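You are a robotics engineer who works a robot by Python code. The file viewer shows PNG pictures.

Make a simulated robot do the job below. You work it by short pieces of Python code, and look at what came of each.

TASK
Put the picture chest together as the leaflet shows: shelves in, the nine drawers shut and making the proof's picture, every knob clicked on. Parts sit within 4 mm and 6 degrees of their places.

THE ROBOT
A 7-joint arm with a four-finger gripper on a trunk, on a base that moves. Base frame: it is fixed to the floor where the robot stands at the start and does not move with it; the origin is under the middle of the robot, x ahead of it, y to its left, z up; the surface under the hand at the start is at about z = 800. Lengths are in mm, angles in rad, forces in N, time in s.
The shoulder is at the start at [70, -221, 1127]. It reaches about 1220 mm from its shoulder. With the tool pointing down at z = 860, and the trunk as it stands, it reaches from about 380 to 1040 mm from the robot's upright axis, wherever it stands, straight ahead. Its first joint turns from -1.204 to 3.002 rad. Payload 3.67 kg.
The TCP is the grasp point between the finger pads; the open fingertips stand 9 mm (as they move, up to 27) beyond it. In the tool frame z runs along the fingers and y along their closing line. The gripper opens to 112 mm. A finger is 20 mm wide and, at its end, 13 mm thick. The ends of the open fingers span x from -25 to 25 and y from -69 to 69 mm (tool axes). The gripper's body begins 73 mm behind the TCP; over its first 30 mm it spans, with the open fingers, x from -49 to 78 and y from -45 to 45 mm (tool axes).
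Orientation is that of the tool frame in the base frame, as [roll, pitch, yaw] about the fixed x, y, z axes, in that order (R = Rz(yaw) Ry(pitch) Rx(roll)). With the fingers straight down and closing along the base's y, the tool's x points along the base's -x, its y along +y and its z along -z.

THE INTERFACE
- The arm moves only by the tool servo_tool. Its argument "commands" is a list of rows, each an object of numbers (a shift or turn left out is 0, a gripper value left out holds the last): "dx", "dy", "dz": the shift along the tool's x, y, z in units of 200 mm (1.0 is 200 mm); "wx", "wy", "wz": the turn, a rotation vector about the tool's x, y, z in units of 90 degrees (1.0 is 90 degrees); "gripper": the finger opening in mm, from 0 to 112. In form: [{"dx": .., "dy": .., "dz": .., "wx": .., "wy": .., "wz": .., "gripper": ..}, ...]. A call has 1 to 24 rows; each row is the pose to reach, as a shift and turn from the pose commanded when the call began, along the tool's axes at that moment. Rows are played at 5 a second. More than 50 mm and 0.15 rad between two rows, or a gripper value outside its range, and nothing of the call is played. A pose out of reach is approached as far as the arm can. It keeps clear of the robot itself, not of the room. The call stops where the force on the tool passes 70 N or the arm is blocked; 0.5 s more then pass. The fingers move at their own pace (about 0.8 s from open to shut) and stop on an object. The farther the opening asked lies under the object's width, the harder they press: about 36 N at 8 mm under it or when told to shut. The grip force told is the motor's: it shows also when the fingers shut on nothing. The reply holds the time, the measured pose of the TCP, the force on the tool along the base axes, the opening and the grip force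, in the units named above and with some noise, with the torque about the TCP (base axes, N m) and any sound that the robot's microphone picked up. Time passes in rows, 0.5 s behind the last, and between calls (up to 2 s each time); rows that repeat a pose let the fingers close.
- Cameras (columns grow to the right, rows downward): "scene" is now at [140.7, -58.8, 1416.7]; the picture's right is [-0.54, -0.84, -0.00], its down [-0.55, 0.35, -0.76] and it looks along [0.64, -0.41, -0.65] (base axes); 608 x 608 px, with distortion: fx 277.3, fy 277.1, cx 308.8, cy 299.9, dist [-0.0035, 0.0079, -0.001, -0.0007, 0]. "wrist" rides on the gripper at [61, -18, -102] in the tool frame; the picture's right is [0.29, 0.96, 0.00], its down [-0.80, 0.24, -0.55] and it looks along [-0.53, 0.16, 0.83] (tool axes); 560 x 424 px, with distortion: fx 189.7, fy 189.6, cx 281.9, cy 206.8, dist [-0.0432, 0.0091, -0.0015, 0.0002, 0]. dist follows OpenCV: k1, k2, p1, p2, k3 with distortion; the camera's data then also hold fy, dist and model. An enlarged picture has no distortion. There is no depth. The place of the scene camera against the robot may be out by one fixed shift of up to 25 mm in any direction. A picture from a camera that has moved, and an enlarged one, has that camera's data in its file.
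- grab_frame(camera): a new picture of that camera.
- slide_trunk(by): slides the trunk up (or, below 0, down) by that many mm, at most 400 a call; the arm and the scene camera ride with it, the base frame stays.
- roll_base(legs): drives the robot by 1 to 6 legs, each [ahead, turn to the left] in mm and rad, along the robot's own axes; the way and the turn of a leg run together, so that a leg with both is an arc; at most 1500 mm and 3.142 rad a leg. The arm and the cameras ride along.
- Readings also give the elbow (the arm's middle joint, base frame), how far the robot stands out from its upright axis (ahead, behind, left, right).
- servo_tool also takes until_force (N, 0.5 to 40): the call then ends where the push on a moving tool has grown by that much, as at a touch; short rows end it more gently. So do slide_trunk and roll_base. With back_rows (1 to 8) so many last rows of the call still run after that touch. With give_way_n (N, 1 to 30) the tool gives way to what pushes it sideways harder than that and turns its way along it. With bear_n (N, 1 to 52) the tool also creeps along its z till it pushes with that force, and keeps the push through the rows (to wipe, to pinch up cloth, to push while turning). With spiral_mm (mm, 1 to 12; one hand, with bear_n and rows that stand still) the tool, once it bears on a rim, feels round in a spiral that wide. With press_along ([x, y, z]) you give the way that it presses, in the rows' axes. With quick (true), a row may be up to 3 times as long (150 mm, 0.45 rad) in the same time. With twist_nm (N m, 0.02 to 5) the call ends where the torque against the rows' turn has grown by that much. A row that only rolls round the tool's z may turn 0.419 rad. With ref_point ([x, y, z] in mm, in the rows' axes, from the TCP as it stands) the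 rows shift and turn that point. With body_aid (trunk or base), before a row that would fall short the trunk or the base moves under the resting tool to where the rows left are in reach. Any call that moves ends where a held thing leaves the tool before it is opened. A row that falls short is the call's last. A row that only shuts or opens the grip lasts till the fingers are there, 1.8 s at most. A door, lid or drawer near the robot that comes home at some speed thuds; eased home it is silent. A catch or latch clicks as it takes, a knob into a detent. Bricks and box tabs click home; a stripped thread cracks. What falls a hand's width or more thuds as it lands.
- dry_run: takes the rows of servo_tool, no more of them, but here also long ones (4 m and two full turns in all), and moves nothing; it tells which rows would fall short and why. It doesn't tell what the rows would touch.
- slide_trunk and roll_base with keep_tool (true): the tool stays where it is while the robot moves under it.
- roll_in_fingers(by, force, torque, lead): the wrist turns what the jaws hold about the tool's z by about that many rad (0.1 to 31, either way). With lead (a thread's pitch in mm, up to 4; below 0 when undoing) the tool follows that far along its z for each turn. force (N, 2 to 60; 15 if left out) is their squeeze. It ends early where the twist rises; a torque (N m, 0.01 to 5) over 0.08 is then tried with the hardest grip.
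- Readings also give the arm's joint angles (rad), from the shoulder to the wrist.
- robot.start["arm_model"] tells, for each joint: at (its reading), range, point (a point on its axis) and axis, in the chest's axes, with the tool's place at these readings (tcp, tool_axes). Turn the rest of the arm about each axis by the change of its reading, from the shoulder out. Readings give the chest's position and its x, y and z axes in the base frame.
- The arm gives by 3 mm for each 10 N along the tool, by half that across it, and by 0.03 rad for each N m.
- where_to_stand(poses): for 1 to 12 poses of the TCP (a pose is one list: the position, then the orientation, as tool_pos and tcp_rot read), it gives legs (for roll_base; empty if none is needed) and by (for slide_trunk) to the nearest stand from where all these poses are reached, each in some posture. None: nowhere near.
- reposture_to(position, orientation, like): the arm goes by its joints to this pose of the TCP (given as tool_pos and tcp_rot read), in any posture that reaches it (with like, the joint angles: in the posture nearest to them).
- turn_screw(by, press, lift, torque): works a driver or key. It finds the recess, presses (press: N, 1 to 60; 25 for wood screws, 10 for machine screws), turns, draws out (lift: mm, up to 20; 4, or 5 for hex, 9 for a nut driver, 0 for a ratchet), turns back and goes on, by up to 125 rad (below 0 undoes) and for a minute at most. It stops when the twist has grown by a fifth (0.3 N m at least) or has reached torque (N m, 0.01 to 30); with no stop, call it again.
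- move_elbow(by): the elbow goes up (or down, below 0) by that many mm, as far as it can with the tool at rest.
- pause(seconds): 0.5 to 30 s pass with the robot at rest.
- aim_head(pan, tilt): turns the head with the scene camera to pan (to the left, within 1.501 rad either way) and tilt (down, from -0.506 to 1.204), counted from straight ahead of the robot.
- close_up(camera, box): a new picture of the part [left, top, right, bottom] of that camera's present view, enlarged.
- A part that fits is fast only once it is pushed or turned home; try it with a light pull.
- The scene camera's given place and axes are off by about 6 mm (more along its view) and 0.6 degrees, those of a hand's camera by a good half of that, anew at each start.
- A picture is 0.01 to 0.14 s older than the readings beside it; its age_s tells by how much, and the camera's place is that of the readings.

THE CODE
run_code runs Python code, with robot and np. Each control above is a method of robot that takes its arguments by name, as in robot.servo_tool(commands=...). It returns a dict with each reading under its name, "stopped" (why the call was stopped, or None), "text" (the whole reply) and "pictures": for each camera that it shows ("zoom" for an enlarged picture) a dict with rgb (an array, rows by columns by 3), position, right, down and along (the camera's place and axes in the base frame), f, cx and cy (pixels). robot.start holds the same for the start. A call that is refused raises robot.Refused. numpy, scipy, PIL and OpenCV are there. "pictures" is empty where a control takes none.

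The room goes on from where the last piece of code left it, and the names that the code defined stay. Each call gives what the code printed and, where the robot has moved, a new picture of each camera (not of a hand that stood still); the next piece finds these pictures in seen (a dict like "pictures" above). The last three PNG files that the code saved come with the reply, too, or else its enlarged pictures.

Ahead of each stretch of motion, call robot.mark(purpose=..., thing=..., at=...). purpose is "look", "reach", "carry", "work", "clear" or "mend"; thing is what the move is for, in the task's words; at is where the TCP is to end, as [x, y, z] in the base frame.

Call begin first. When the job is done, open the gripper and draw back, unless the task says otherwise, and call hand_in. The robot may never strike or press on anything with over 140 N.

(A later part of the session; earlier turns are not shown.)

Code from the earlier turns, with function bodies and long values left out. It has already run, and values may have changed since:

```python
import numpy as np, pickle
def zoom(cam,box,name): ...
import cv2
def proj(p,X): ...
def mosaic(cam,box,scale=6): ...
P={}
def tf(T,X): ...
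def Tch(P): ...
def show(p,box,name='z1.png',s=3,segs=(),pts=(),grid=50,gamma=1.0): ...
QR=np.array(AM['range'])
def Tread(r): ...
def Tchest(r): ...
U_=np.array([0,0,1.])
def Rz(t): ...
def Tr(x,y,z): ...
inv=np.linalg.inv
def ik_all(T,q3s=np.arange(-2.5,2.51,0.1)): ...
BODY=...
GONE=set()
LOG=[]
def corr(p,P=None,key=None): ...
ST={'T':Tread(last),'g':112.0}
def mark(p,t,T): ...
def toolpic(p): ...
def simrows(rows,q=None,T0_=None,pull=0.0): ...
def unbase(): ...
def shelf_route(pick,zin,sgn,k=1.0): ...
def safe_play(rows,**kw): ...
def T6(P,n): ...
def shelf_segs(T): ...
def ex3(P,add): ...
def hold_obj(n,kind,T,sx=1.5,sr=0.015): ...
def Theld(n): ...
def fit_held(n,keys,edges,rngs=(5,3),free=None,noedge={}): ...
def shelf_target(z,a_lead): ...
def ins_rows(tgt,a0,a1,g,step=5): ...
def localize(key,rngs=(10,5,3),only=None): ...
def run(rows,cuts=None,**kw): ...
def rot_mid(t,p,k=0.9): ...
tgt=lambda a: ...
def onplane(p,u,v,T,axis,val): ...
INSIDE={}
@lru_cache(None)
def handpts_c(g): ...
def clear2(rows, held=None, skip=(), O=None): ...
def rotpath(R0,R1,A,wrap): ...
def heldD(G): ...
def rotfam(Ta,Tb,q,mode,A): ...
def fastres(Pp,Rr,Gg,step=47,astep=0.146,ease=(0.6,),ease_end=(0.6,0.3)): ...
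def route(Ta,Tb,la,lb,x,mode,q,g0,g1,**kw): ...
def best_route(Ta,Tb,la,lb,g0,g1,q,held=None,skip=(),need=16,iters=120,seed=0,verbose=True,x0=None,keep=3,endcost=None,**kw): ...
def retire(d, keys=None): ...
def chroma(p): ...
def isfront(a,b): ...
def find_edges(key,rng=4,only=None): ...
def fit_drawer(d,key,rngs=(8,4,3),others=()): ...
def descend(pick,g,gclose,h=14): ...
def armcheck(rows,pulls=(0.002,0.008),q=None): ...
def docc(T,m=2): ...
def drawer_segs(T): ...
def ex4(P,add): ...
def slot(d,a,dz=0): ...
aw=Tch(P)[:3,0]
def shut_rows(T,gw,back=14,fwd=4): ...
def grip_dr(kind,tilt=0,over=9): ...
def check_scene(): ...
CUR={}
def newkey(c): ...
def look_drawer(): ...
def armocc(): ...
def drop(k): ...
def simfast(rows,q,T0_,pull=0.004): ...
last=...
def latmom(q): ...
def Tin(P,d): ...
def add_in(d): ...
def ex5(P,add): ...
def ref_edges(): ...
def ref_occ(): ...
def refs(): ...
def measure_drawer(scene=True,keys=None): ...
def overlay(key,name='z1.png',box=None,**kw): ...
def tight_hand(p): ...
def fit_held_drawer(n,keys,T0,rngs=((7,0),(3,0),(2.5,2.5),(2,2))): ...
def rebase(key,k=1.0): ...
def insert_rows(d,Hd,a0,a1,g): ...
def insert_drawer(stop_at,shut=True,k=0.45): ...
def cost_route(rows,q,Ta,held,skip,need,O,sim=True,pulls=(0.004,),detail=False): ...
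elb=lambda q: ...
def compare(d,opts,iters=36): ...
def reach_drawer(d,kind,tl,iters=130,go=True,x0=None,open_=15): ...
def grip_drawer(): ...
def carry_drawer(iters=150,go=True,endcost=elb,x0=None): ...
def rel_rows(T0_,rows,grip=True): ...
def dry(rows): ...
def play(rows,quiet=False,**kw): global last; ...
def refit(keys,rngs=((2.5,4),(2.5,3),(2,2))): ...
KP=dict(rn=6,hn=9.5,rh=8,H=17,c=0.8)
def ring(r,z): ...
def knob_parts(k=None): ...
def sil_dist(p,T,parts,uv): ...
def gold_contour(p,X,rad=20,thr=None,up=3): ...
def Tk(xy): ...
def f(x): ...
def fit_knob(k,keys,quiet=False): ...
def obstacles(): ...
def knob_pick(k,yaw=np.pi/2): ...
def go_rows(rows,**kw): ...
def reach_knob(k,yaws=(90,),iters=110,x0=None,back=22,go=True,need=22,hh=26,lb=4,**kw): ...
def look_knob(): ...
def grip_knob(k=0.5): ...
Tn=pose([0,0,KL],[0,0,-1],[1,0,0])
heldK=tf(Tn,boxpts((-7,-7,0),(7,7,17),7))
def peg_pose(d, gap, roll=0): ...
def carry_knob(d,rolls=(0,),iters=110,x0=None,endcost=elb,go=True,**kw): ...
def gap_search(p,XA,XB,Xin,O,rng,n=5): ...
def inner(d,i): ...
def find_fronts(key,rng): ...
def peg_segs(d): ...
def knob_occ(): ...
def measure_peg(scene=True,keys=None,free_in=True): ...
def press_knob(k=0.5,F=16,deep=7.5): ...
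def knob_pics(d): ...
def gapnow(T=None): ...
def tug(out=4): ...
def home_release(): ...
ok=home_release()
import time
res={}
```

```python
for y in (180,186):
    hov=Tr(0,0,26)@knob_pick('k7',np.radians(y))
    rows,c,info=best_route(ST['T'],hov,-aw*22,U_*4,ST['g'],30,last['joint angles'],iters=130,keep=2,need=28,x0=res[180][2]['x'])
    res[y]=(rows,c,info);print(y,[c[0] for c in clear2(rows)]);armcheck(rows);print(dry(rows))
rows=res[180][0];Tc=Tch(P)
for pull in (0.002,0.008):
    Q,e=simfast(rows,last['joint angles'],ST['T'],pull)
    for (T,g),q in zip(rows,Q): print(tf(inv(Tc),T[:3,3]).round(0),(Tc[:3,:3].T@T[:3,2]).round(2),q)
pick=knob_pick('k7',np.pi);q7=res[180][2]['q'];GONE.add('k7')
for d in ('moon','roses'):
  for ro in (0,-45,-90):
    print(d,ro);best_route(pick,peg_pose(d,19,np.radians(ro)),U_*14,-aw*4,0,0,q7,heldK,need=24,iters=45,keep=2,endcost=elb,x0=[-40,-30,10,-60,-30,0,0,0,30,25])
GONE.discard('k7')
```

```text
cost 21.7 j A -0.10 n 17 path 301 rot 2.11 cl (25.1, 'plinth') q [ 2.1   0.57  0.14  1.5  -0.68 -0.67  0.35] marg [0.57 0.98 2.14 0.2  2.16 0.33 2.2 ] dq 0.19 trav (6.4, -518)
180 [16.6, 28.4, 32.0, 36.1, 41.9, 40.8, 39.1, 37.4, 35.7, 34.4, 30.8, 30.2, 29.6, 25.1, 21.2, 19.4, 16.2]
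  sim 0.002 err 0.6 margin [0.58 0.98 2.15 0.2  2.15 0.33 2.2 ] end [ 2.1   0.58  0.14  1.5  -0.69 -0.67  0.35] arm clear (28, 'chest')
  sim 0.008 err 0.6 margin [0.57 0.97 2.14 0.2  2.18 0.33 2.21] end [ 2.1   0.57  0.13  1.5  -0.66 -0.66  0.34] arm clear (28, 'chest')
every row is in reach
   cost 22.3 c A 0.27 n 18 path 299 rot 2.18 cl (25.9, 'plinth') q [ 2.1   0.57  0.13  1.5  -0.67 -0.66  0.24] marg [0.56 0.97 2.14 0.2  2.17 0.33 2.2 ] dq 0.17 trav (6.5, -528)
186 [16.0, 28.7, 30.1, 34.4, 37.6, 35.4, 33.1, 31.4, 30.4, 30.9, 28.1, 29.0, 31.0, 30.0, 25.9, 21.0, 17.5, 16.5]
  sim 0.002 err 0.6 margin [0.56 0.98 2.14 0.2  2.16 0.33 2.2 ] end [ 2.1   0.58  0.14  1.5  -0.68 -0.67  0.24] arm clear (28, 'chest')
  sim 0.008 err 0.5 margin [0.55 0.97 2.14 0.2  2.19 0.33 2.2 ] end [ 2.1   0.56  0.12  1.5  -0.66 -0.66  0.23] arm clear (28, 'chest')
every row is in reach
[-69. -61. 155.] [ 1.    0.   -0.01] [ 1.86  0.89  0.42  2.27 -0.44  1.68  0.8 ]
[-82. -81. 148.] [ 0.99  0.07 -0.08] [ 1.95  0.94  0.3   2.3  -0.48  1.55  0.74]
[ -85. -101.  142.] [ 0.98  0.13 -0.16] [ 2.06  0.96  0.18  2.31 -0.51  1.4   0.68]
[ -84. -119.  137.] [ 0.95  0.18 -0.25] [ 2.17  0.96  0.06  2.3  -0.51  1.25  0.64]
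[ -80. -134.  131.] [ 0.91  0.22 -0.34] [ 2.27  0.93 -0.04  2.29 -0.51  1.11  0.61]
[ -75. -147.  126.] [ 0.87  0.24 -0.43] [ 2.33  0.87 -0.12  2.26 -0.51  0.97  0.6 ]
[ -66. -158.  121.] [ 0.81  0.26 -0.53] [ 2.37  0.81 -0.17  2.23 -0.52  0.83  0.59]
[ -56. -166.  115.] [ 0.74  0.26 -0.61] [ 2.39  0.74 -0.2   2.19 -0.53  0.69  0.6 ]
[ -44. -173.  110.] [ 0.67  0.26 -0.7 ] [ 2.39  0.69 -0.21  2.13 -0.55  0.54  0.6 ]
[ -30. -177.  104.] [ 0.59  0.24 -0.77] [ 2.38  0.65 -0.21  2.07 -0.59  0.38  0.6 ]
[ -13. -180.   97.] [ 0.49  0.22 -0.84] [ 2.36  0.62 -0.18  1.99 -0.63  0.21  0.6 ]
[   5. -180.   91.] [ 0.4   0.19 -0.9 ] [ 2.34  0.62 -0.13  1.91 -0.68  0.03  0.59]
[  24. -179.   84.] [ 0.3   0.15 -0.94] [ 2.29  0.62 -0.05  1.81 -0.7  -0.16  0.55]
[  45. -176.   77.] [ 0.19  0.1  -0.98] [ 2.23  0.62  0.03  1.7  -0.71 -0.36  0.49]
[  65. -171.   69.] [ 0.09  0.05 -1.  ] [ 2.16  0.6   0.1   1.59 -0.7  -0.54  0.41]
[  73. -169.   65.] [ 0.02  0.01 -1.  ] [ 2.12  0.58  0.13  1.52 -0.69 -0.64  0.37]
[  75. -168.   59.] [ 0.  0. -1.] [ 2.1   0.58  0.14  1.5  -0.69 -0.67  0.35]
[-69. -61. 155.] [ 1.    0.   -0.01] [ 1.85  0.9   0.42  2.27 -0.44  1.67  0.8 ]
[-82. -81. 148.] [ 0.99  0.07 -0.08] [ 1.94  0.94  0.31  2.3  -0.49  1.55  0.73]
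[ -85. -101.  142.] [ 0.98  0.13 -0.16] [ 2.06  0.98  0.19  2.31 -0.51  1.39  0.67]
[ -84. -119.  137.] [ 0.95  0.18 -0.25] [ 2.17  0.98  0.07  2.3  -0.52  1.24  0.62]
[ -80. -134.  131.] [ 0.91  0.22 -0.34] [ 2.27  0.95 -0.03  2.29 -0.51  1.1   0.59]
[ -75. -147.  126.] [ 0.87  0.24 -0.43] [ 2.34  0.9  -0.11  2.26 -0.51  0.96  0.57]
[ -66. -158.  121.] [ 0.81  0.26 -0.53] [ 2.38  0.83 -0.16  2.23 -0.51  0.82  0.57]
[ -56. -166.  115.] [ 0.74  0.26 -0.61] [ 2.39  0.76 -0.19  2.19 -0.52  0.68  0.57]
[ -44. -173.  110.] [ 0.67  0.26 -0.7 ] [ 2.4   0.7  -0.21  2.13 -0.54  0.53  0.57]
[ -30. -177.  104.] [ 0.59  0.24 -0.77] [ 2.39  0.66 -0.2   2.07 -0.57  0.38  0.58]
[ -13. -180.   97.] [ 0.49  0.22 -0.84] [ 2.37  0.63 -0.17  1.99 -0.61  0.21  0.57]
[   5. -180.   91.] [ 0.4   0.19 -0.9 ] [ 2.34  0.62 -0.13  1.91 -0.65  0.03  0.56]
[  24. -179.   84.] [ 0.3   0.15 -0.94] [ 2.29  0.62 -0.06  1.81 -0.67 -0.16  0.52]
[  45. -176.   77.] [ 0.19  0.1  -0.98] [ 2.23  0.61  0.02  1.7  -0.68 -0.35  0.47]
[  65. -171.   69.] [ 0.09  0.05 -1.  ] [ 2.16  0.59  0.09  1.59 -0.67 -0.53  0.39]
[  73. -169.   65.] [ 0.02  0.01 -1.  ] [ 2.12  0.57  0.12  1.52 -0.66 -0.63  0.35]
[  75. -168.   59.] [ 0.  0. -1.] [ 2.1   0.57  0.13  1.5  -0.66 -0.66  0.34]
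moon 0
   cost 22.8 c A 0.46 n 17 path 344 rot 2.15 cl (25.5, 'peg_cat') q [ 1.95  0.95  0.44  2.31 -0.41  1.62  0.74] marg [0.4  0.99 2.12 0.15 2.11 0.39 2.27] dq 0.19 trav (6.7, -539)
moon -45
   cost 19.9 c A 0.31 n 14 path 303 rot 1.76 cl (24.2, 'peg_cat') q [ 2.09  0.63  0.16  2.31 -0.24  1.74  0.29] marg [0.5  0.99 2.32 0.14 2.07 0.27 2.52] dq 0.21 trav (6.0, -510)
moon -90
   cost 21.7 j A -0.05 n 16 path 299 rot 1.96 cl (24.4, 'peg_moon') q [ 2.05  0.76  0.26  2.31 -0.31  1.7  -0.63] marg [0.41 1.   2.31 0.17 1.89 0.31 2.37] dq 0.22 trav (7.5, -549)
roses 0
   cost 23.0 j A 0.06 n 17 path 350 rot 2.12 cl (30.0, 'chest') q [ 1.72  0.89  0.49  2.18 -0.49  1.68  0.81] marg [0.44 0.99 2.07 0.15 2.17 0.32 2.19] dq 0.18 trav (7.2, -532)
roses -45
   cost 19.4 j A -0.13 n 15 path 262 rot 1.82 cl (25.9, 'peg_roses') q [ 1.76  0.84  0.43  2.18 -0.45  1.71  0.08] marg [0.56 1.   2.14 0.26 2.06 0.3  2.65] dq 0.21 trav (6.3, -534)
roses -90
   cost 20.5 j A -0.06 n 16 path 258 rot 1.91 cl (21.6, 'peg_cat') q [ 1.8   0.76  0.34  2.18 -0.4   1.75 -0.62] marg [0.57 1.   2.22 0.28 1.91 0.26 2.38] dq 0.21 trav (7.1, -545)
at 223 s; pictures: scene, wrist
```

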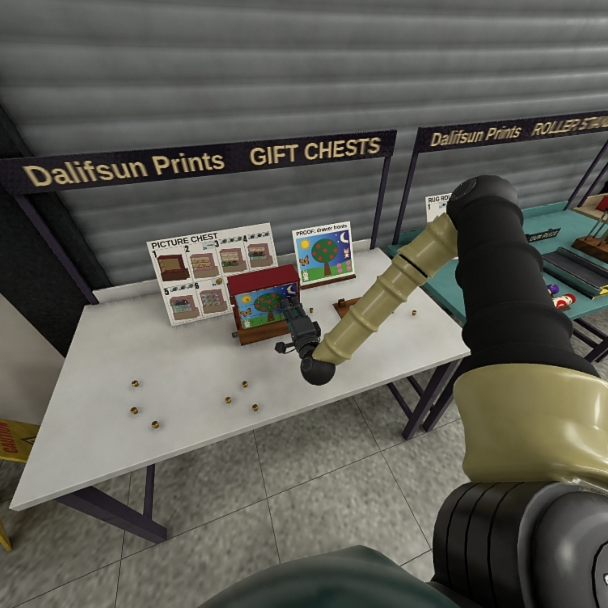

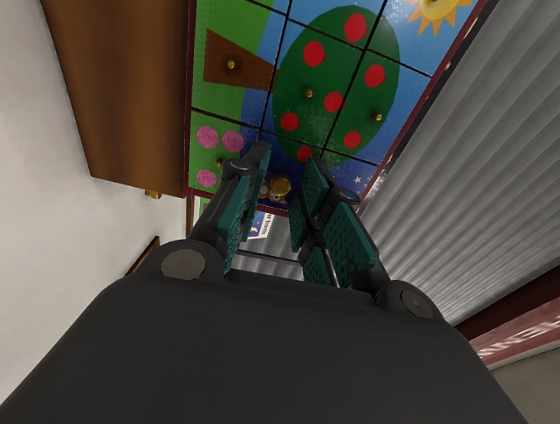

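```python
rows=res[180][0];hov=Tr(0,0,26)@knob_pick('k7',np.pi);CUR.update(k='k7',yaw=np.pi,rows=rows)
mark('reach','knob',hov);r=go_rows(rows);print('lean',r['chest axes'][2])
print(look_knob())
```

```text
t=227.2 tcp [  73.11 -168.86   59.54] err [-1.58 -0.57  0.42] mrad [-2.6  7.  -0.3] F [ 0.2 -0.3 -0.3] M [-0.02  0.03 -0.03] grip 29.0 0.0 q [ 2.1   0.57  0.14  1.5  -0.68 -0.68  0.35] trunk -699.0 
lean [0.0005, -0.0007, 1.0]
knob in tool [-1.59 -0.   59.31] expected [-0.8  -0.25 59.32] rms px 0.45
True
at 227 s; pictures: scene, wrist, z1.png
```

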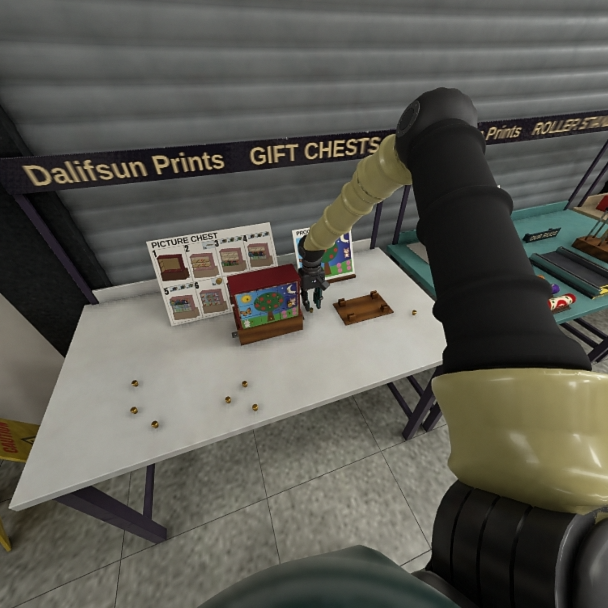

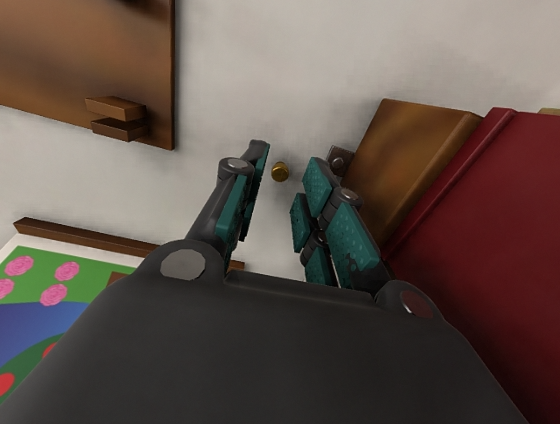

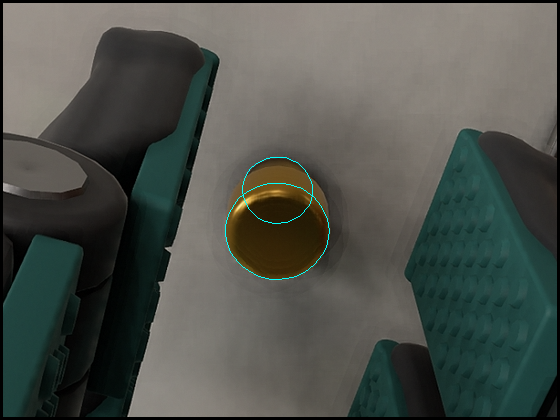

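```python
ok=grip_knob();print(ok)
p=mosaic('wrist',[235,150,329,221],6);t=corr(toolpic(p),P)
show(t,(0,0,*p['rgb'].shape[1::-1]),'z1.png',1.2,[tf(Tn,np.r_[r_,r_[:1]]) for r_ in (ring(KP['rh'],KP['H']-1),ring(KP['rn'],0))],grid=0,gamma=0.7)
res={}
for ro in (0,-90):
    pre=peg_pose('moon',19,np.radians(ro))
    res[ro]=best_route(ST['T'],pre,U_*14,-aw*4,0,0,last['joint angles'],heldK,need=26,iters=80,keep=2,endcost=elb,x0=[-40,-30,10,-60,-30,0,0,0,30,25])
    for y in (90,135,180,45):
        print('  k8',y,end='');best_route(peg_pose('moon',0,np.radians(ro)),Tr(0,0,26)@knob_pick('k8',np.radians(y)),-aw*22,U_*4,26,30,res[ro][2]['q'],iters=30,keep=1,need=22,x0=[-40,0,20,-10,0,30,0,0,30,30])
```

```text
t=228.7 tcp [  76.01 -167.77   33.14] err [0.13 0.64 0.22] mrad [-2.6  5.  -0.3] F [-0.3 -0.1  0.7] M [-0.03  0.01 -0.01] grip 10.2 35.7 q [ 2.05  0.57  0.14  1.48 -0.68 -0.65  0.34] trunk -699.0 
True
   cost 22.3 c A 0.40 n 17 path 324 rot 2.13 cl (22.6, 'peg_moon') q [ 1.99  0.89  0.38  2.31 -0.38  1.65  0.8 ] marg [0.33 0.98 2.19 0.14 2.14 0.36 2.2 ] dq 0.2 trav (6.8, -528)
  k8 90   cost 31.2 j A 0.00 n 17 path 526 rot 1.82 cl (28.7, 'peg_moon') q [ 2.05  0.48 -0.74  1.5   0.76 -0.7   0.41] marg [0.36 0.74 1.82 0.11 2.05 0.37 2.21] dq 0.2 trav (8.5, -658)
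  k8 135   cost 28.0 j A 0.00 n 16 path 550 rot 1.93 cl (42.9, 'peg_cat') q [ 1.91  0.36 -0.88  1.5  -2.08  0.84  2.61] marg [0.34 0.77 1.68 0.18 0.78 0.37 0.39] dq 0.19 trav (9.1, -635)
  k8 180   cost 27.7 j A -0.12 n 17 path 530 rot 2.18 cl (37.2, 'rack') q [ 1.89  0.35 -0.9   1.5  -2.04  0.87  1.81] marg [0.45 0.75 1.66 0.17 0.82 0.37 1.2 ] dq 0.2 trav (8.0, -632)
  k8 45   cost 30.9 j A 0.03 n 16 path 539 rot 2.0 cl (44.4, 'chest') q [ 2.    0.44 -0.79  1.5   0.87 -0.74  1.14] marg [0.22 0.71 1.77 0.11 1.99 0.37 1.87] dq 0.21 trav (9.3, -650)
   cost 23.2 j A -0.09 n 17 path 362 rot 1.9 cl (28.9, 'peg_moon') q [ 2.09  0.63  0.16  2.31 -0.24  1.73 -0.5 ] marg [0.4  0.98 2.26 0.15 1.91 0.27 2.51] dq 0.21 trav (7.4, -512)
  k8 90   cost 32.3 c A 0.00 n 18 path 530 rot 2.22 cl (27.0, 'peg_moon') q [ 2.05  0.48 -0.74  1.5   0.77 -0.7   0.41] marg [0.32 0.88 1.82 0.14 2.08 0.28 2.51] dq 0.2 trav (8.3, -658)
  k8 135   cost 30.8 j A 0.00 n 16 path 530 rot 1.94 cl (33.8, 'chest') q [ 2.05  0.48 -0.74  1.5   0.75 -0.69 -0.37] marg [0.38 0.72 1.82 0.12 2.11 0.28 2.3 ] dq 0.21 trav (7.5, -659)
  k8 180   cost 26.5 j A 0.00 n 15 path 529 rot 1.86 cl (46.8, 'rack') q [ 1.88  0.34 -0.92  1.5  -2.01  0.88  1.8 ] marg [0.45 0.74 1.65 0.16 0.85 0.28 1.21] dq 0.2 trav (8.8, -630)
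  k8 45   cost 35.5 j A -0.14 n 28 path 519 rot 3.76 cl (24.4, 'k8') q [ 1.61  0.19 -1.2   1.5  -1.64  1.2  -2.23] marg [0.84 0.59 1.37 0.19 1.22 0.26 0.78] dq 0.11 trav (6.9, -607)
at 229 s; pictures: scene, wrist, z1.png
```

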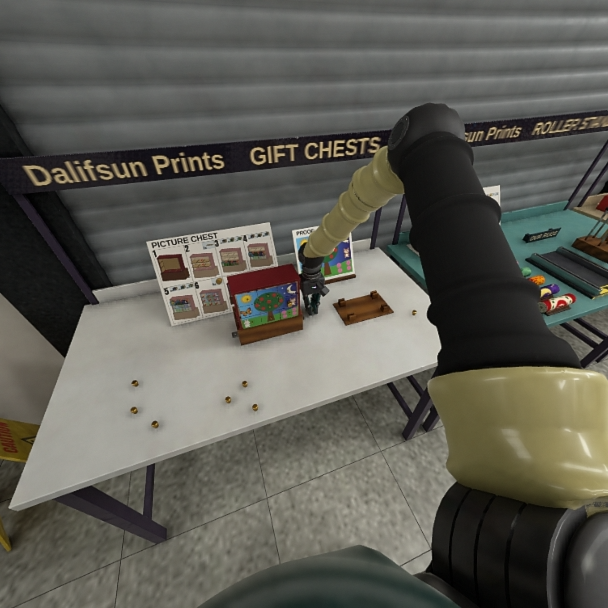

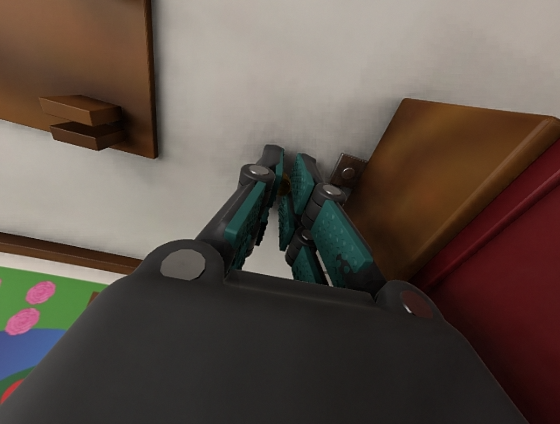

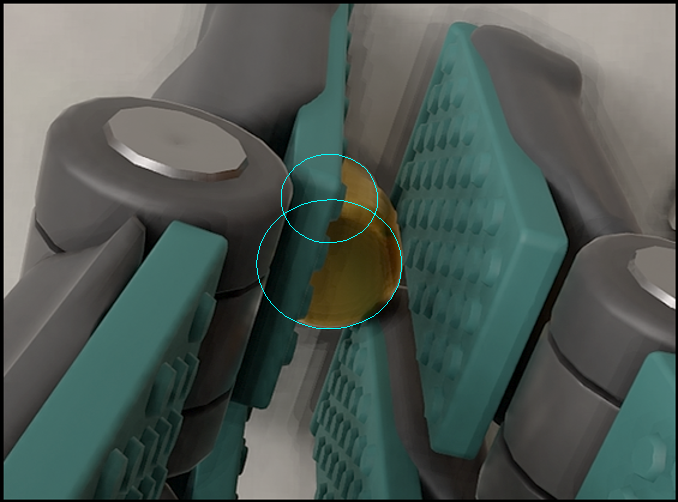

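```python
rows=res[0][0];CUR.update(d='moon',roll=0.0,rows=rows);cl=clear2([(T,11) for T,g in rows],heldK);print(cl);ok=armcheck(rows)
if ok and min(cl[1:-2])[0]>14:
    mark('carry','knob',rows[-1][0]);r=go_rows(rows);measure_peg()
```

```text
[(18.5, 'table'), (26.9, 'chest'), (34.1, 'chest'), (40.6, 'chest'), (40.4, 'chest'), (39.7, 'chest'), (38.2, 'chest'), (35.7, 'chest'), (32.1, 'chest'), (28.1, 'chest'), (24.9, 'chest'), (24.7, 'chest'), (23.0, 'peg_moon'), (22.6, 'peg_moon'), (24.8, 'peg_moon'), (20.5, 'peg_moon'), (10.0, 'peg_moon')]
  sim 0.002 err 0.7 margin [0.33 0.98 2.19 0.14 2.14 0.36 2.2 ] end [ 1.99  0.89  0.37  2.31 -0.37  1.65  0.8 ] arm clear (28, 'chest')
  sim 0.008 err 0.7 margin [0.33 0.98 2.19 0.14 2.14 0.36 2.21] end [ 1.99  0.89  0.38  2.31 -0.38  1.64  0.79] arm clear (28, 'chest')
 t=232.5 tcp [-61.22 -61.15 202.04] err [ 0.17 -1.54 -0.07] mrad [-3.   4.2 -0.5] F [ 0.6  0.  -0.4] M [ 0.01 -0.01  0.02] grip 10.3 35.6 q [ 2.    0.88  0.36  2.31 -0.37  1.65  0.81] trunk -699.0 
cam in tool [  61.44  -18.15 -102.47] [-53.08  15.8   83.25] [28.66 95.8   0.08] fk [  60.32  -18.35 -102.34]
W42 n 116 med 0.21 p90 0.83
S43 n 214 med 0.2 p90 0.67
foot in drawer frame (right, up, out) [ 0.92 -0.65 19.98] vis-cmd (array([-0.95, -0.89, -0.44]), array([-1.83,  4.9 ,  0.17]))
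placed {'rabbit': [-9.2, 60.0, 0.0], 'trunk': [-9.5, 0.4, 0.1], 'roses': [-9.5, -60.3, 0.0], 'cat': [-9.3, -60.1, -0.0], 'butterfly': [-8.8, 59.0, -0.1], 'centre': [-8.6, -0.5, -0.0], 'topmid': [-9.5, 0.7, 0.2], 'sun': [-9.0, 60.3, 0.3], 'moon': [-9.2, -59.6, 0.2]}
at 233 s; pictures: scene, wrist, z1.png, z2.png
```

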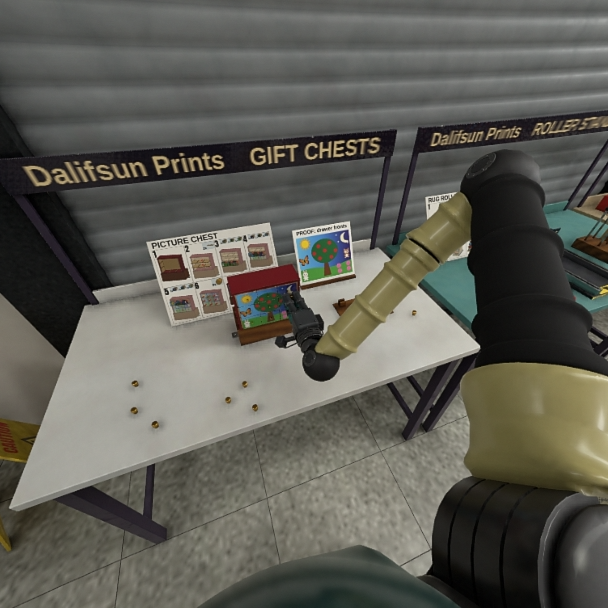

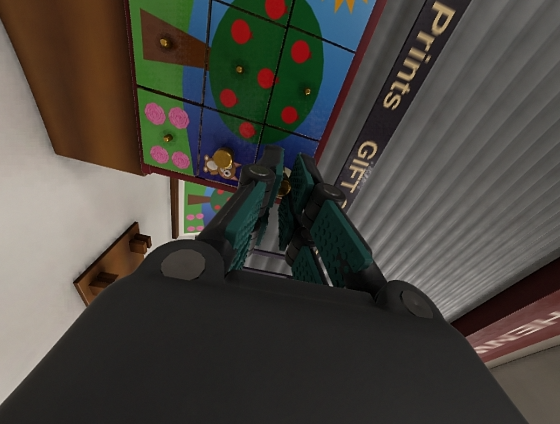

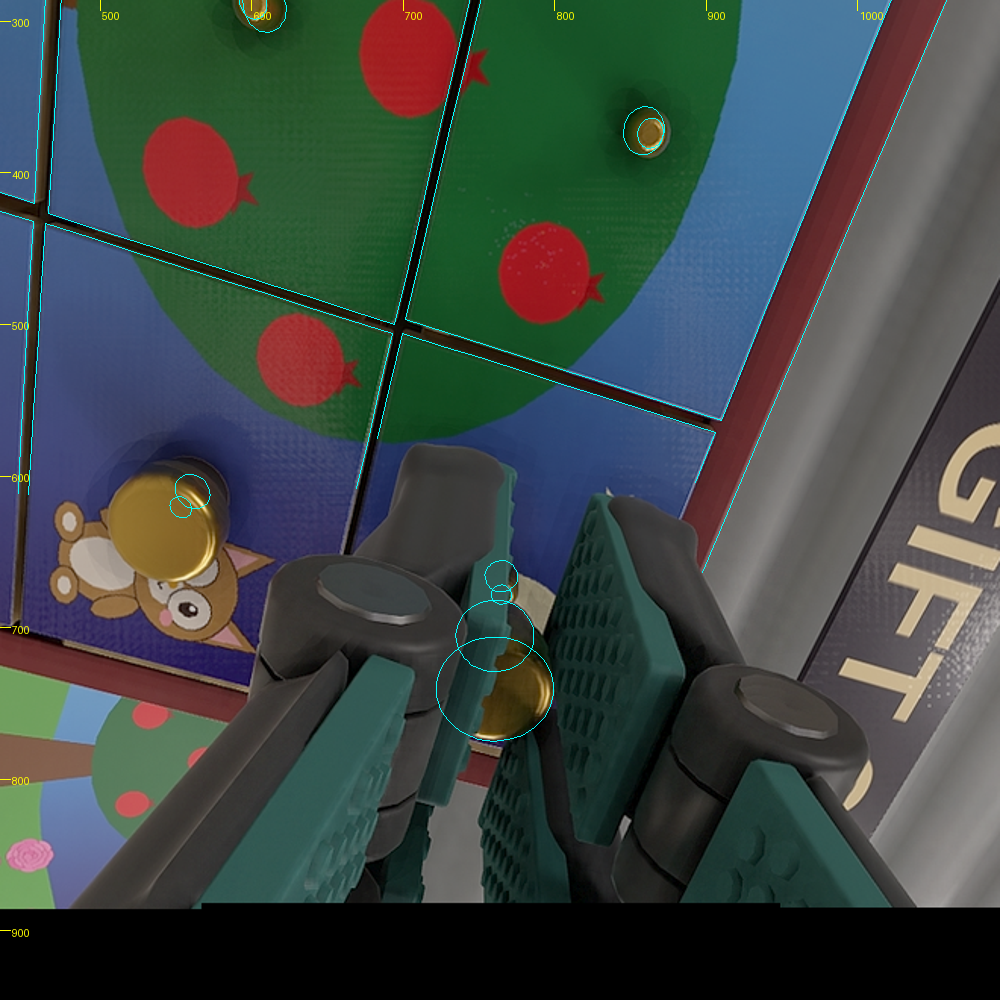

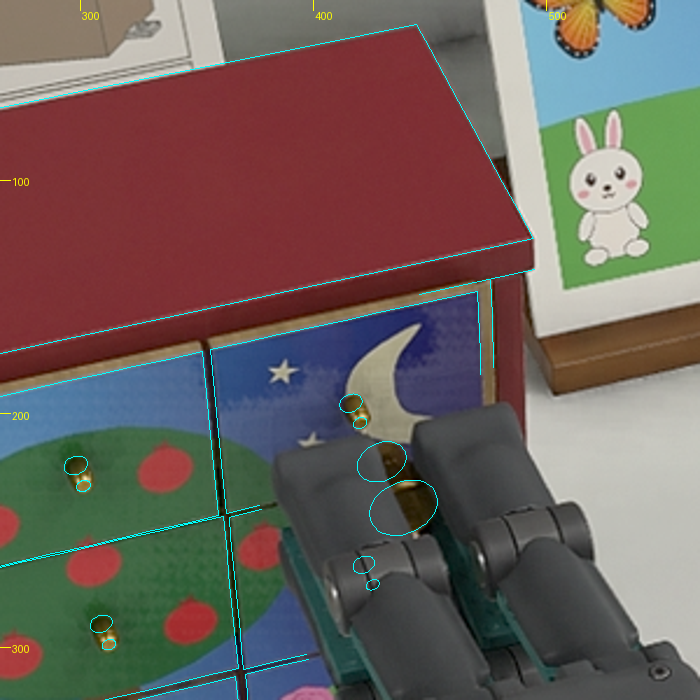

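```python
r=press_knob();print('snap' in r['text']);knob_pics('moon')
```

```text
t=235.3 tcp [-42.22 -59.3  202.74] err [-7.36  0.28  0.59] mrad [ 4.  -7.8 -0.5] F [-4.3  0.   1.4] M [-0.04  0.01 -0.05] grip 10.3 36.2 q [ 1.99  0.87  0.38  2.27 -0.36  1.62  0.82] trunk -699.0 ['heard: snap', "stopped in row 10: the force on the tool changed by as much as was asked; the commanded pose now lies on the row's line, as far along as the tool got"]
foot by reading [-0.26  0.85 -0.14]
True
at 235 s; pictures: scene, wrist, z1.png, z2.png
```

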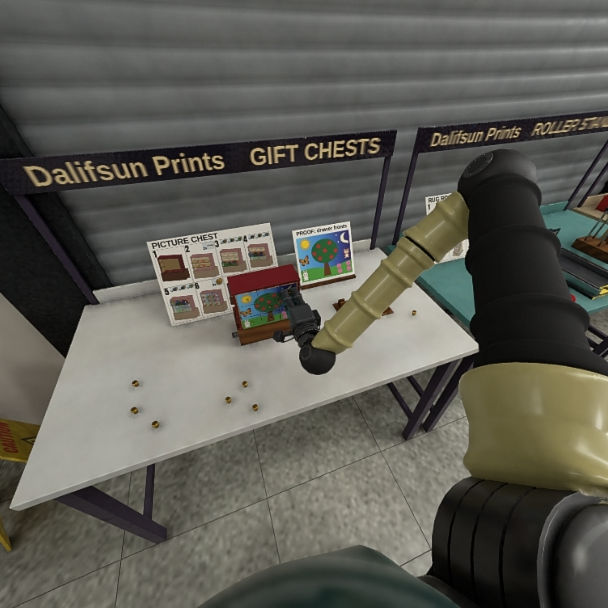

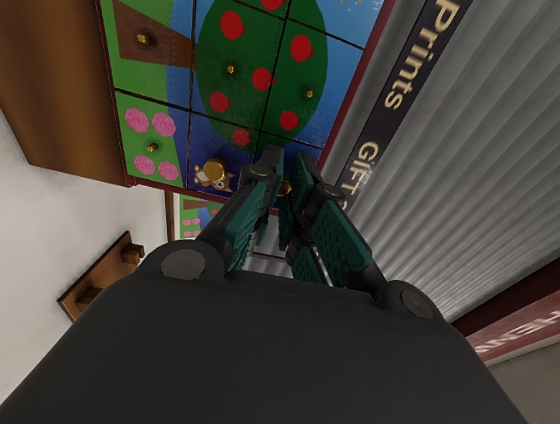

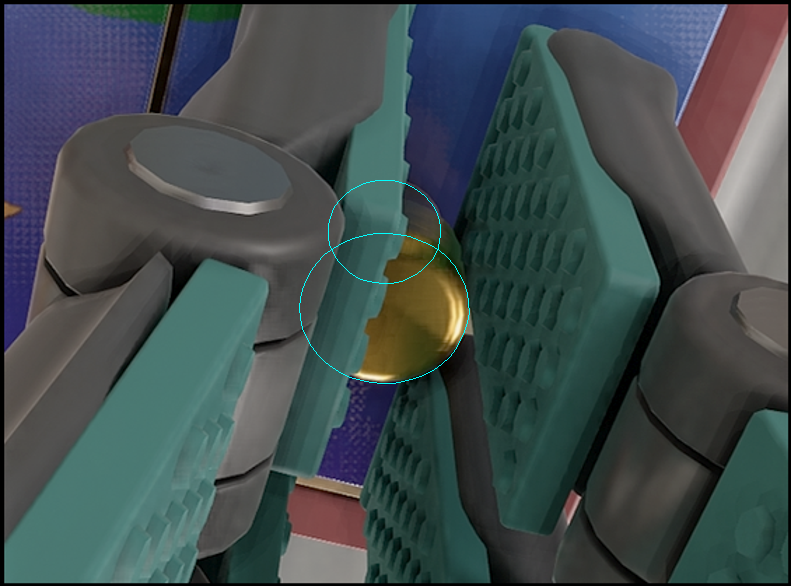

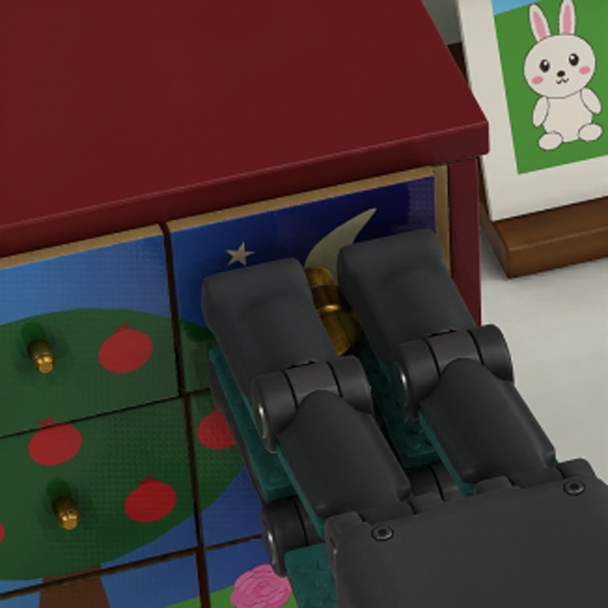

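```python
from PIL import Image
def check_release(out=4.5):
    d=CUR['d'];s={**robot.grab_frame(camera='scene')['pictures']['scene'],'cam':'scene'};u,v=proj(corr(s),Tin(P,d)[:3,3])[0];box=[int(u-18),int(v-17),int(u+18),int(v+19)];ims=[]
    def pic():
        a=robot.close_up(camera='scene',box=box)['pictures']['zoom']['rgb'];b=robot.close_up(camera='wrist',box=[225,105,345,225])['pictures']['zoom']['rgb']
        ims.append(np.vstack([cv2.resize(x,(420,420),interpolation=cv2.INTER_AREA) for x in (a,b)]))
    pic();tug(out);pic();ok=home_release();pic()
    Image.fromarray((255*(np.hstack(ims)/255.)**0.75).astype(np.uint8)).save('z3.png');return ok
print(check_release())
```

```text
t=236.1 tcp [-44.25 -58.29 202.84] err [2.61 1.29 0.69] mrad [ 4.  -7.8 -0.5] F [ 0.4  0.1 -0.9] M [ 0.   -0.01  0.  ] grip 10.3 36.0 q [ 1.99  0.87  0.38  2.28 -0.36  1.63  0.82] trunk -699.0 
foot by reading [-1.27  0.95  1.89] [0.4, 0.0, -0.9] 10.3
 t=237.3 tcp [-42.06 -60.4  203.34] err [-2.7  -0.83  1.19] mrad [ 2.  -4.8  0.5] F [-0.5  0.  -0.3] M [ 0.06  0.05 -0.03] grip 10.3 35.8 q [ 2.    0.87  0.38  2.27 -0.36  1.62  0.82] trunk -699.0 ["stopped in row 3: the force on the tool changed by as much as was asked; the commanded pose now lies on the row's line, as far along as the tool got"]
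foot by reading [ 0.81  1.35 -0.3 ] cmd [-0.   0.  -0.3] [-0.5, 0.2, -0.3]
 t=237.9 tcp [-41.9  -60.24 203.54] err [ 0.46 -0.67  1.39] mrad [ 2.  -4.8  0.5] F [-0.1  0.8 -0.3] M [-0.02  0.   -0.04] grip 26.0 0.1 q [ 2.    0.87  0.38  2.27 -0.36  1.62  0.82] trunk -699.0 
True
at 238 s; pictures: scene, wrist, z3.png
```

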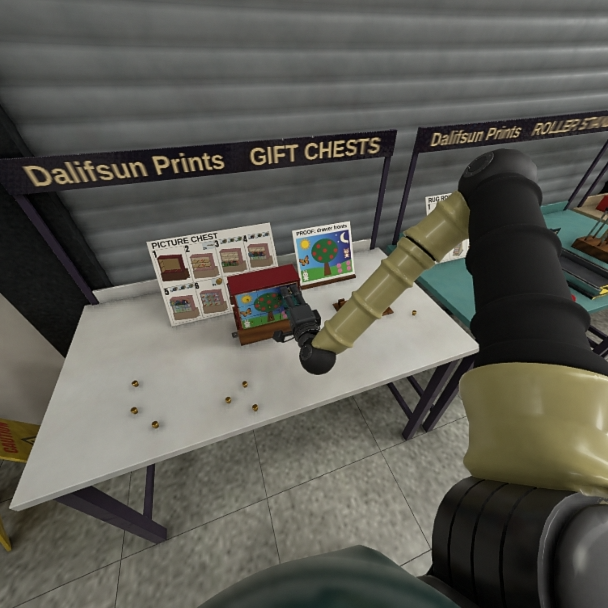

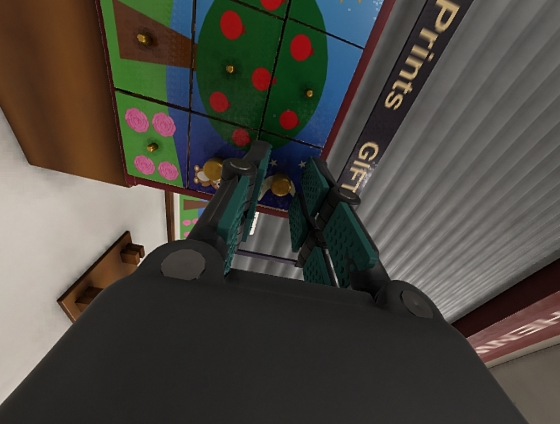

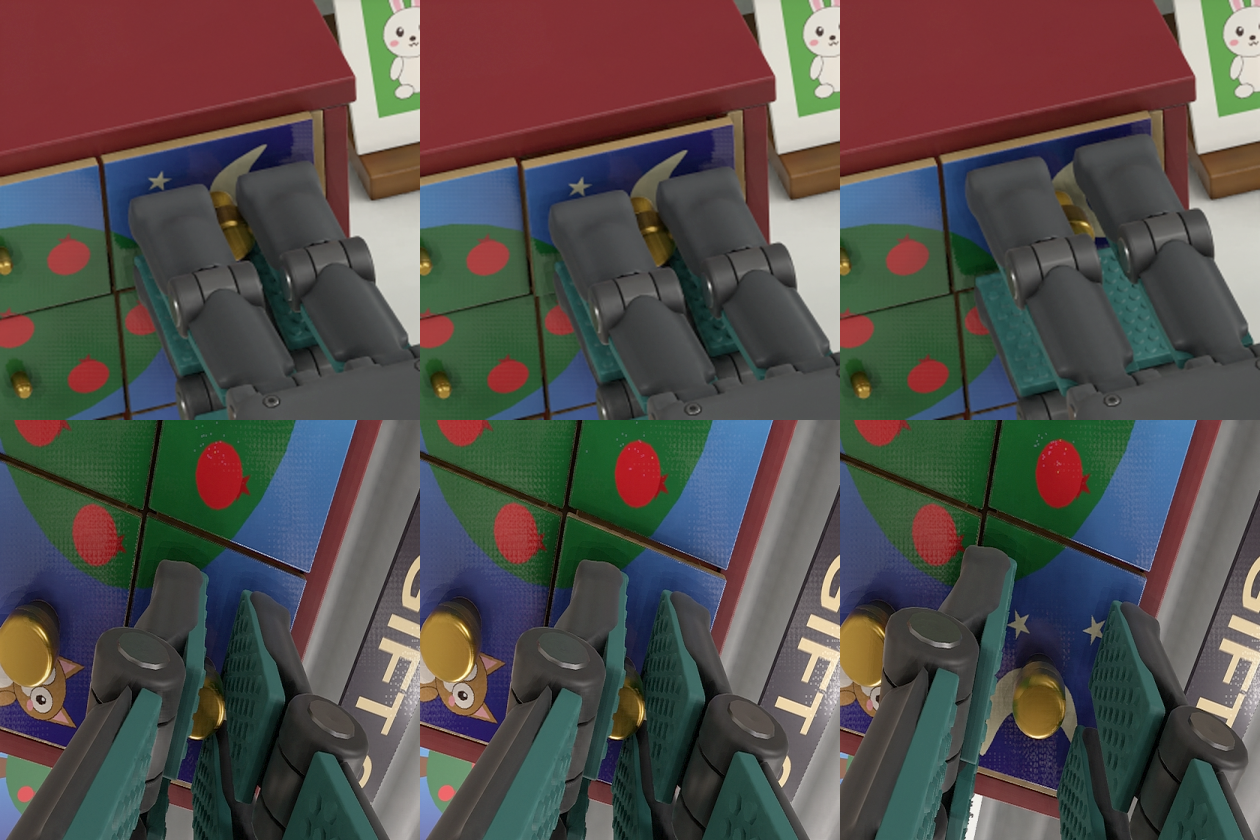

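```python
check_scene();zoom('scene',[395,295,435,335],'z1.png')
hov=Tr(0,0,26)@knob_pick('k8',np.pi);Q=ik_all(inv(Tchest(last))@hov,np.arange(-1.6,1.5,0.2))
for q in Q: print(q,round(latmom(q)),np.minimum(q-QR[:,0],QR[:,1]-q).min().round(2))
```

```text
scene check {'k0': 'ok', 'k1': 'ok', 'k2': 'ok', 'k3': 'ok', 'k4': 'ok', 'k5': 'ok', 'k8': 'ok'}
[ 1.21  0.12 -1.6   1.5   1.93 -1.61 -1.38] -585 0.39
[ 1.21  0.12 -1.6   1.5  -1.21  1.61  1.76] -585 0.39
[ 4.41  1.59 -1.6   1.5  -1.55 -1.24  0.17] -774 -1.45
[ 4.41  1.59 -1.6   1.5   1.59  1.24 -2.97] -774 -1.45
[ 1.41  0.14 -1.4   1.5   1.72 -1.41 -1.43] -588 0.54
[ 1.41  0.14 -1.4   1.5  -1.42  1.41  1.71] -588 0.54
[ 4.22  1.59 -1.4   1.5  -1.56 -1.25  0.17] -774 -1.25
[ 4.22  1.59 -1.4   1.5   1.58  1.25 -2.97] -774 -1.25
[ 1.6   0.19 -1.2   1.5   1.51 -1.2  -1.44] -599 0.59
[ 1.6   0.19 -1.2   1.5  -1.63  1.2   1.7 ] -599 0.59
[ 4.02  1.59 -1.2   1.5  -1.56 -1.25  0.17] -774 -1.06
[ 4.02  1.59 -1.2   1.5   1.58  1.25 -2.97] -774 -1.06
[ 1.8   0.29 -1.    1.5   1.25 -0.97 -1.39] -619 0.69
[ 1.8   0.29 -1.    1.5  -1.89  0.97  1.75] -619 0.69
[ 3.83  1.6  -1.    1.5  -1.57 -1.26  0.17] -774 -0.86
[ 3.83  1.6  -1.    1.5   1.57  1.26 -2.97] -774 -0.86
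[ 1.99  0.43 -0.8   1.5   0.9  -0.75 -1.24] -648 0.83
[ 1.99  0.43 -0.8   1.5  -2.24  0.75  1.9 ] -648 0.62
[ 3.64  1.6  -0.8   1.5  -1.58 -1.26  0.17] -774 -0.67
[ 3.64  1.6  -0.8   1.5   1.57  1.26 -2.97] -774 -0.67
[ 2.18  0.62 -0.6   1.5   0.34 -0.59 -0.88] -684 0.79
[ 2.18  0.62 -0.6   1.5  -2.8   0.59  2.26] -684 0.06
[ 3.45  1.61 -0.6   1.5  -1.59 -1.28  0.17] -774 -0.48
[ 3.45  1.61 -0.6   1.5   1.56  1.28 -2.97] -774 -0.48
[ 2.36  0.87 -0.4   1.5  -0.41 -0.6  -0.35] -723 0.61
[ 2.36  0.87 -0.4   1.5   2.73  0.6   2.8 ] -723 0.13
[ 3.27  1.62 -0.4   1.5  -1.6  -1.29  0.17] -774 -0.3
[ 3.27  1.62 -0.4   1.5   1.54  1.29 -2.97] -774 -0.3
[ 2.52  1.14 -0.2   1.5  -1.   -0.81  0.02] -754 0.45
[ 2.52  1.14 -0.2   1.5   2.14  0.81 -3.12] -754 -0.12
[ 3.11  1.66 -0.2   1.5  -1.64 -1.33  0.17] -773 -0.14
[ 3.11  1.66 -0.2   1.5   1.5   1.33 -2.97] -773 -0.14
[ 2.59  1.38 -0.    1.5  -1.33 -1.04  0.14] -770 0.37
[ 2.59  1.38 -0.    1.5   1.81  1.04 -3.  ] -770 0.0
[ 3.03  1.77 -0.    1.5  -1.76 -1.45  0.15] -770 -0.07
[ 3.03  1.77 -0.    1.5   1.38  1.45 -2.99] -770 -0.07
[ 2.52  1.48  0.2   1.5  -1.46 -1.15  0.17] -773 0.45
[ 2.52  1.48  0.2   1.5   1.68  1.15 -2.98] -773 0.03
[ 3.11  2.    0.2   1.5  -2.01 -1.69  0.08] -755 -0.14
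[ 3.11  2.    0.2   1.5   1.13  1.69 -3.07] -755 -0.14
[ 2.36  1.52  0.4   1.5  -1.5  -1.19  0.17] -774 0.61
[ 2.36  1.52  0.4   1.5   1.64  1.19 -2.97] -774 0.03
[ 3.27  2.27  0.4   1.5  -2.37 -1.94 -0.11] -723 -0.3
[3.27 2.27 0.4  1.5  0.77 1.94 3.03] -723 -0.3
[ 2.18  1.53  0.6   1.5  -1.52 -1.21  0.17] -774 0.79
[ 2.18  1.53  0.6   1.5   1.62  1.21 -2.97] -774 0.03
[ 3.45  2.52  0.6   1.5  -2.8  -2.1  -0.39] -685 -0.48
[3.45 2.52 0.6  1.5  0.34 2.1  2.75] -685 -0.48
[ 1.99  1.54  0.8   1.5  -1.53 -1.22  0.17] -774 0.79
[ 1.99  1.54  0.8   1.5   1.61  1.22 -2.97] -774 0.03
[ 3.64  2.71  0.8   1.5   3.04 -2.13 -0.71] -648 -0.67
[ 3.64  2.71  0.8   1.5  -0.1   2.13  2.43] -648 -0.67
[ 1.8   1.55  1.    1.5  -1.54 -1.23  0.17] -774 0.78
[ 1.8   1.55  1.    1.5   1.6   1.23 -2.97] -774 0.03
[ 3.83  2.86  1.    1.5   2.65 -2.06 -0.98] -620 -0.86
[ 3.83  2.86  1.    1.5  -0.49  2.06  2.16] -620 -0.86
[ 1.6   1.55  1.2   1.5  -1.54 -1.23  0.17] -774 0.77
[ 1.6   1.55  1.2   1.5   1.6   1.23 -2.97] -774 0.03
[ 4.02  2.95  1.2   1.5   2.34 -1.92 -1.18] -599 -1.06
[ 4.02  2.95  1.2   1.5  -0.8   1.92  1.96] -599 -1.06
[ 1.41  1.55  1.4   1.5  -1.55 -1.24  0.17] -774 0.77
[ 1.41  1.55  1.4   1.5   1.59  1.24 -2.97] -774 0.03
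[ 4.22  3.01  1.4   1.5   2.09 -1.75 -1.32] -588 -1.25
[ 4.22  3.01  1.4   1.5  -1.06  1.75  1.82] -588 -1.25
at 238 s; pictures: z1.png
```

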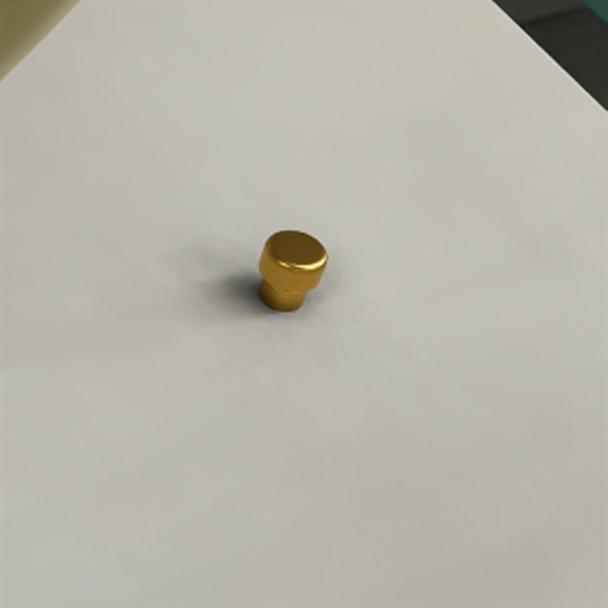

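```python
try:
    L=[r for r in LOG]
    print(type(L[0]))
    for r in L:
        rr=r if isinstance(r,dict) else [x for x in r if isinstance(x,dict)][0]
        lm=latmom(np.array(rr['joint angles']))
        if lm<-560: print(round(rr.get('time',0),1),round(lm),rr['chest axes'][2])
except Exception as e: print('err',e)
res={}
for y in (180,160,200):
    hov=Tr(0,0,26)@knob_pick('k8',np.radians(y))
    res[y]=best_route(ST['T'],hov,-aw*22,U_*4,ST['g'],30,last['joint angles'],iters=70,keep=2,need=26,x0=[-40,0,20,-10,0,30,0,0,30,30],endcost=lambda q:0.05*max(0,-610-latmom(q)),step=38,astep=0.12,ease=(0.5,0.8),ease_end=(0.85,0.7,0.55,0.4,0.27,0.13))
```

```text
<class 'dict'>
0 -573 [0.0005, -0.0007, 1.0]
0 -668 [-0.0007, 0.0004, 1.0]
0 -635 [0.0004, -0.0009, 1.0]
0 -638 [0.0003, -0.001, 1.0]
0 -571 [0.0002, -0.0008, 1.0]
0 -570 [0.0002, -0.0008, 1.0]
0 -754 [-0.0017, -0.0237, 0.9997]
0 -757 [-0.0016, -0.0187, 0.9998]
0 -760 [-0.0013, -0.0146, 0.9999]
   cost 31.2 j A 0.03 n 23 path 535 rot 2.21 cl (21.6, 'rack') q [ 1.85  0.32 -0.95  1.5  -1.97  0.91  1.77] marg [0.6  0.72 1.62 0.19 0.89 0.36 1.23] dq 0.15 trav (7.5, -630)
   cost 30.9 j A -0.07 n 22 path 533 rot 2.07 cl (25.2, 'k8') q [ 1.87  0.33 -0.93  1.5  -2.    0.89  2.14] marg [0.52 0.73 1.64 0.18 0.86 0.36 0.87] dq 0.17 trav (8.1, -631)
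   cost 32.2 j A 0.04 n 25 path 526 rot 2.4 cl (21.1, 'rack') q [ 1.84  0.32 -0.95  1.5  -1.96  0.92  1.42] marg [0.62 0.72 1.61 0.19 0.9  0.36 1.58] dq 0.13 trav (7.0, -630)
at 238 s; pictures: none, as the robot has not moved
```

```python
y=180;rows=res[y][0];hov=Tr(0,0,26)@knob_pick('k8',np.radians(y));CUR.update(k='k8',yaw=np.radians(y),rows=rows);cl=clear2(rows);print(cl);ok=armcheck(rows)
if ok and min(cl[2:-2])[0]>15:
    mark('reach','knob',hov);r=go_rows(rows);print('lean',r['chest axes'][2]);print(look_knob())
```

```text
[(8.8, 'peg_moon'), (20.7, 'peg_moon'), (37.1, 'peg_moon'), (60, ''), (60, ''), (60, ''), (60, ''), (60, ''), (60, ''), (56.3, 'table'), (51.7, 'table'), (48.1, 'table'), (45.4, 'table'), (43.4, 'table'), (39.5, 'rack'), (32.5, 'rack'), (31.4, 'rack'), (24.0, 'rack'), (21.6, 'rack'), (22.3, 'k8'), (20.9, 'k8'), (20.1, 'k8'), (16.2, 'k8')]
  sim 0.002 err 0.6 margin [0.61 0.72 1.62 0.19 0.88 0.35 1.22] end [ 1.85  0.32 -0.94  1.5  -1.98  0.91  1.78] arm clear (120, 'table')
  sim 0.008 err 0.6 margin [0.59 0.71 1.61 0.19 0.91 0.36 1.23] end [ 1.84  0.31 -0.96  1.5  -1.95  0.93  1.77] arm clear (120, 'table')
 t=242.9 tcp [ -67.96 -526.87   59.84] err [ 0.33 -0.35  0.72] mrad [ 3.6  3.  -1.3] F [-0.1  0.3  0. ] M [0.02 0.01 0.01] grip 29.1 0.1 q [ 1.86  0.33 -0.94  1.5  -1.98  0.91  1.78] trunk -699.0 
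lean [0.0003, -0.0006, 1.0]
knob in tool [-0.14  0.26 59.41] expected [-0.8  -0.25 59.32] rms px 0.36
True
at 243 s; pictures: scene, wrist, z1.png
```

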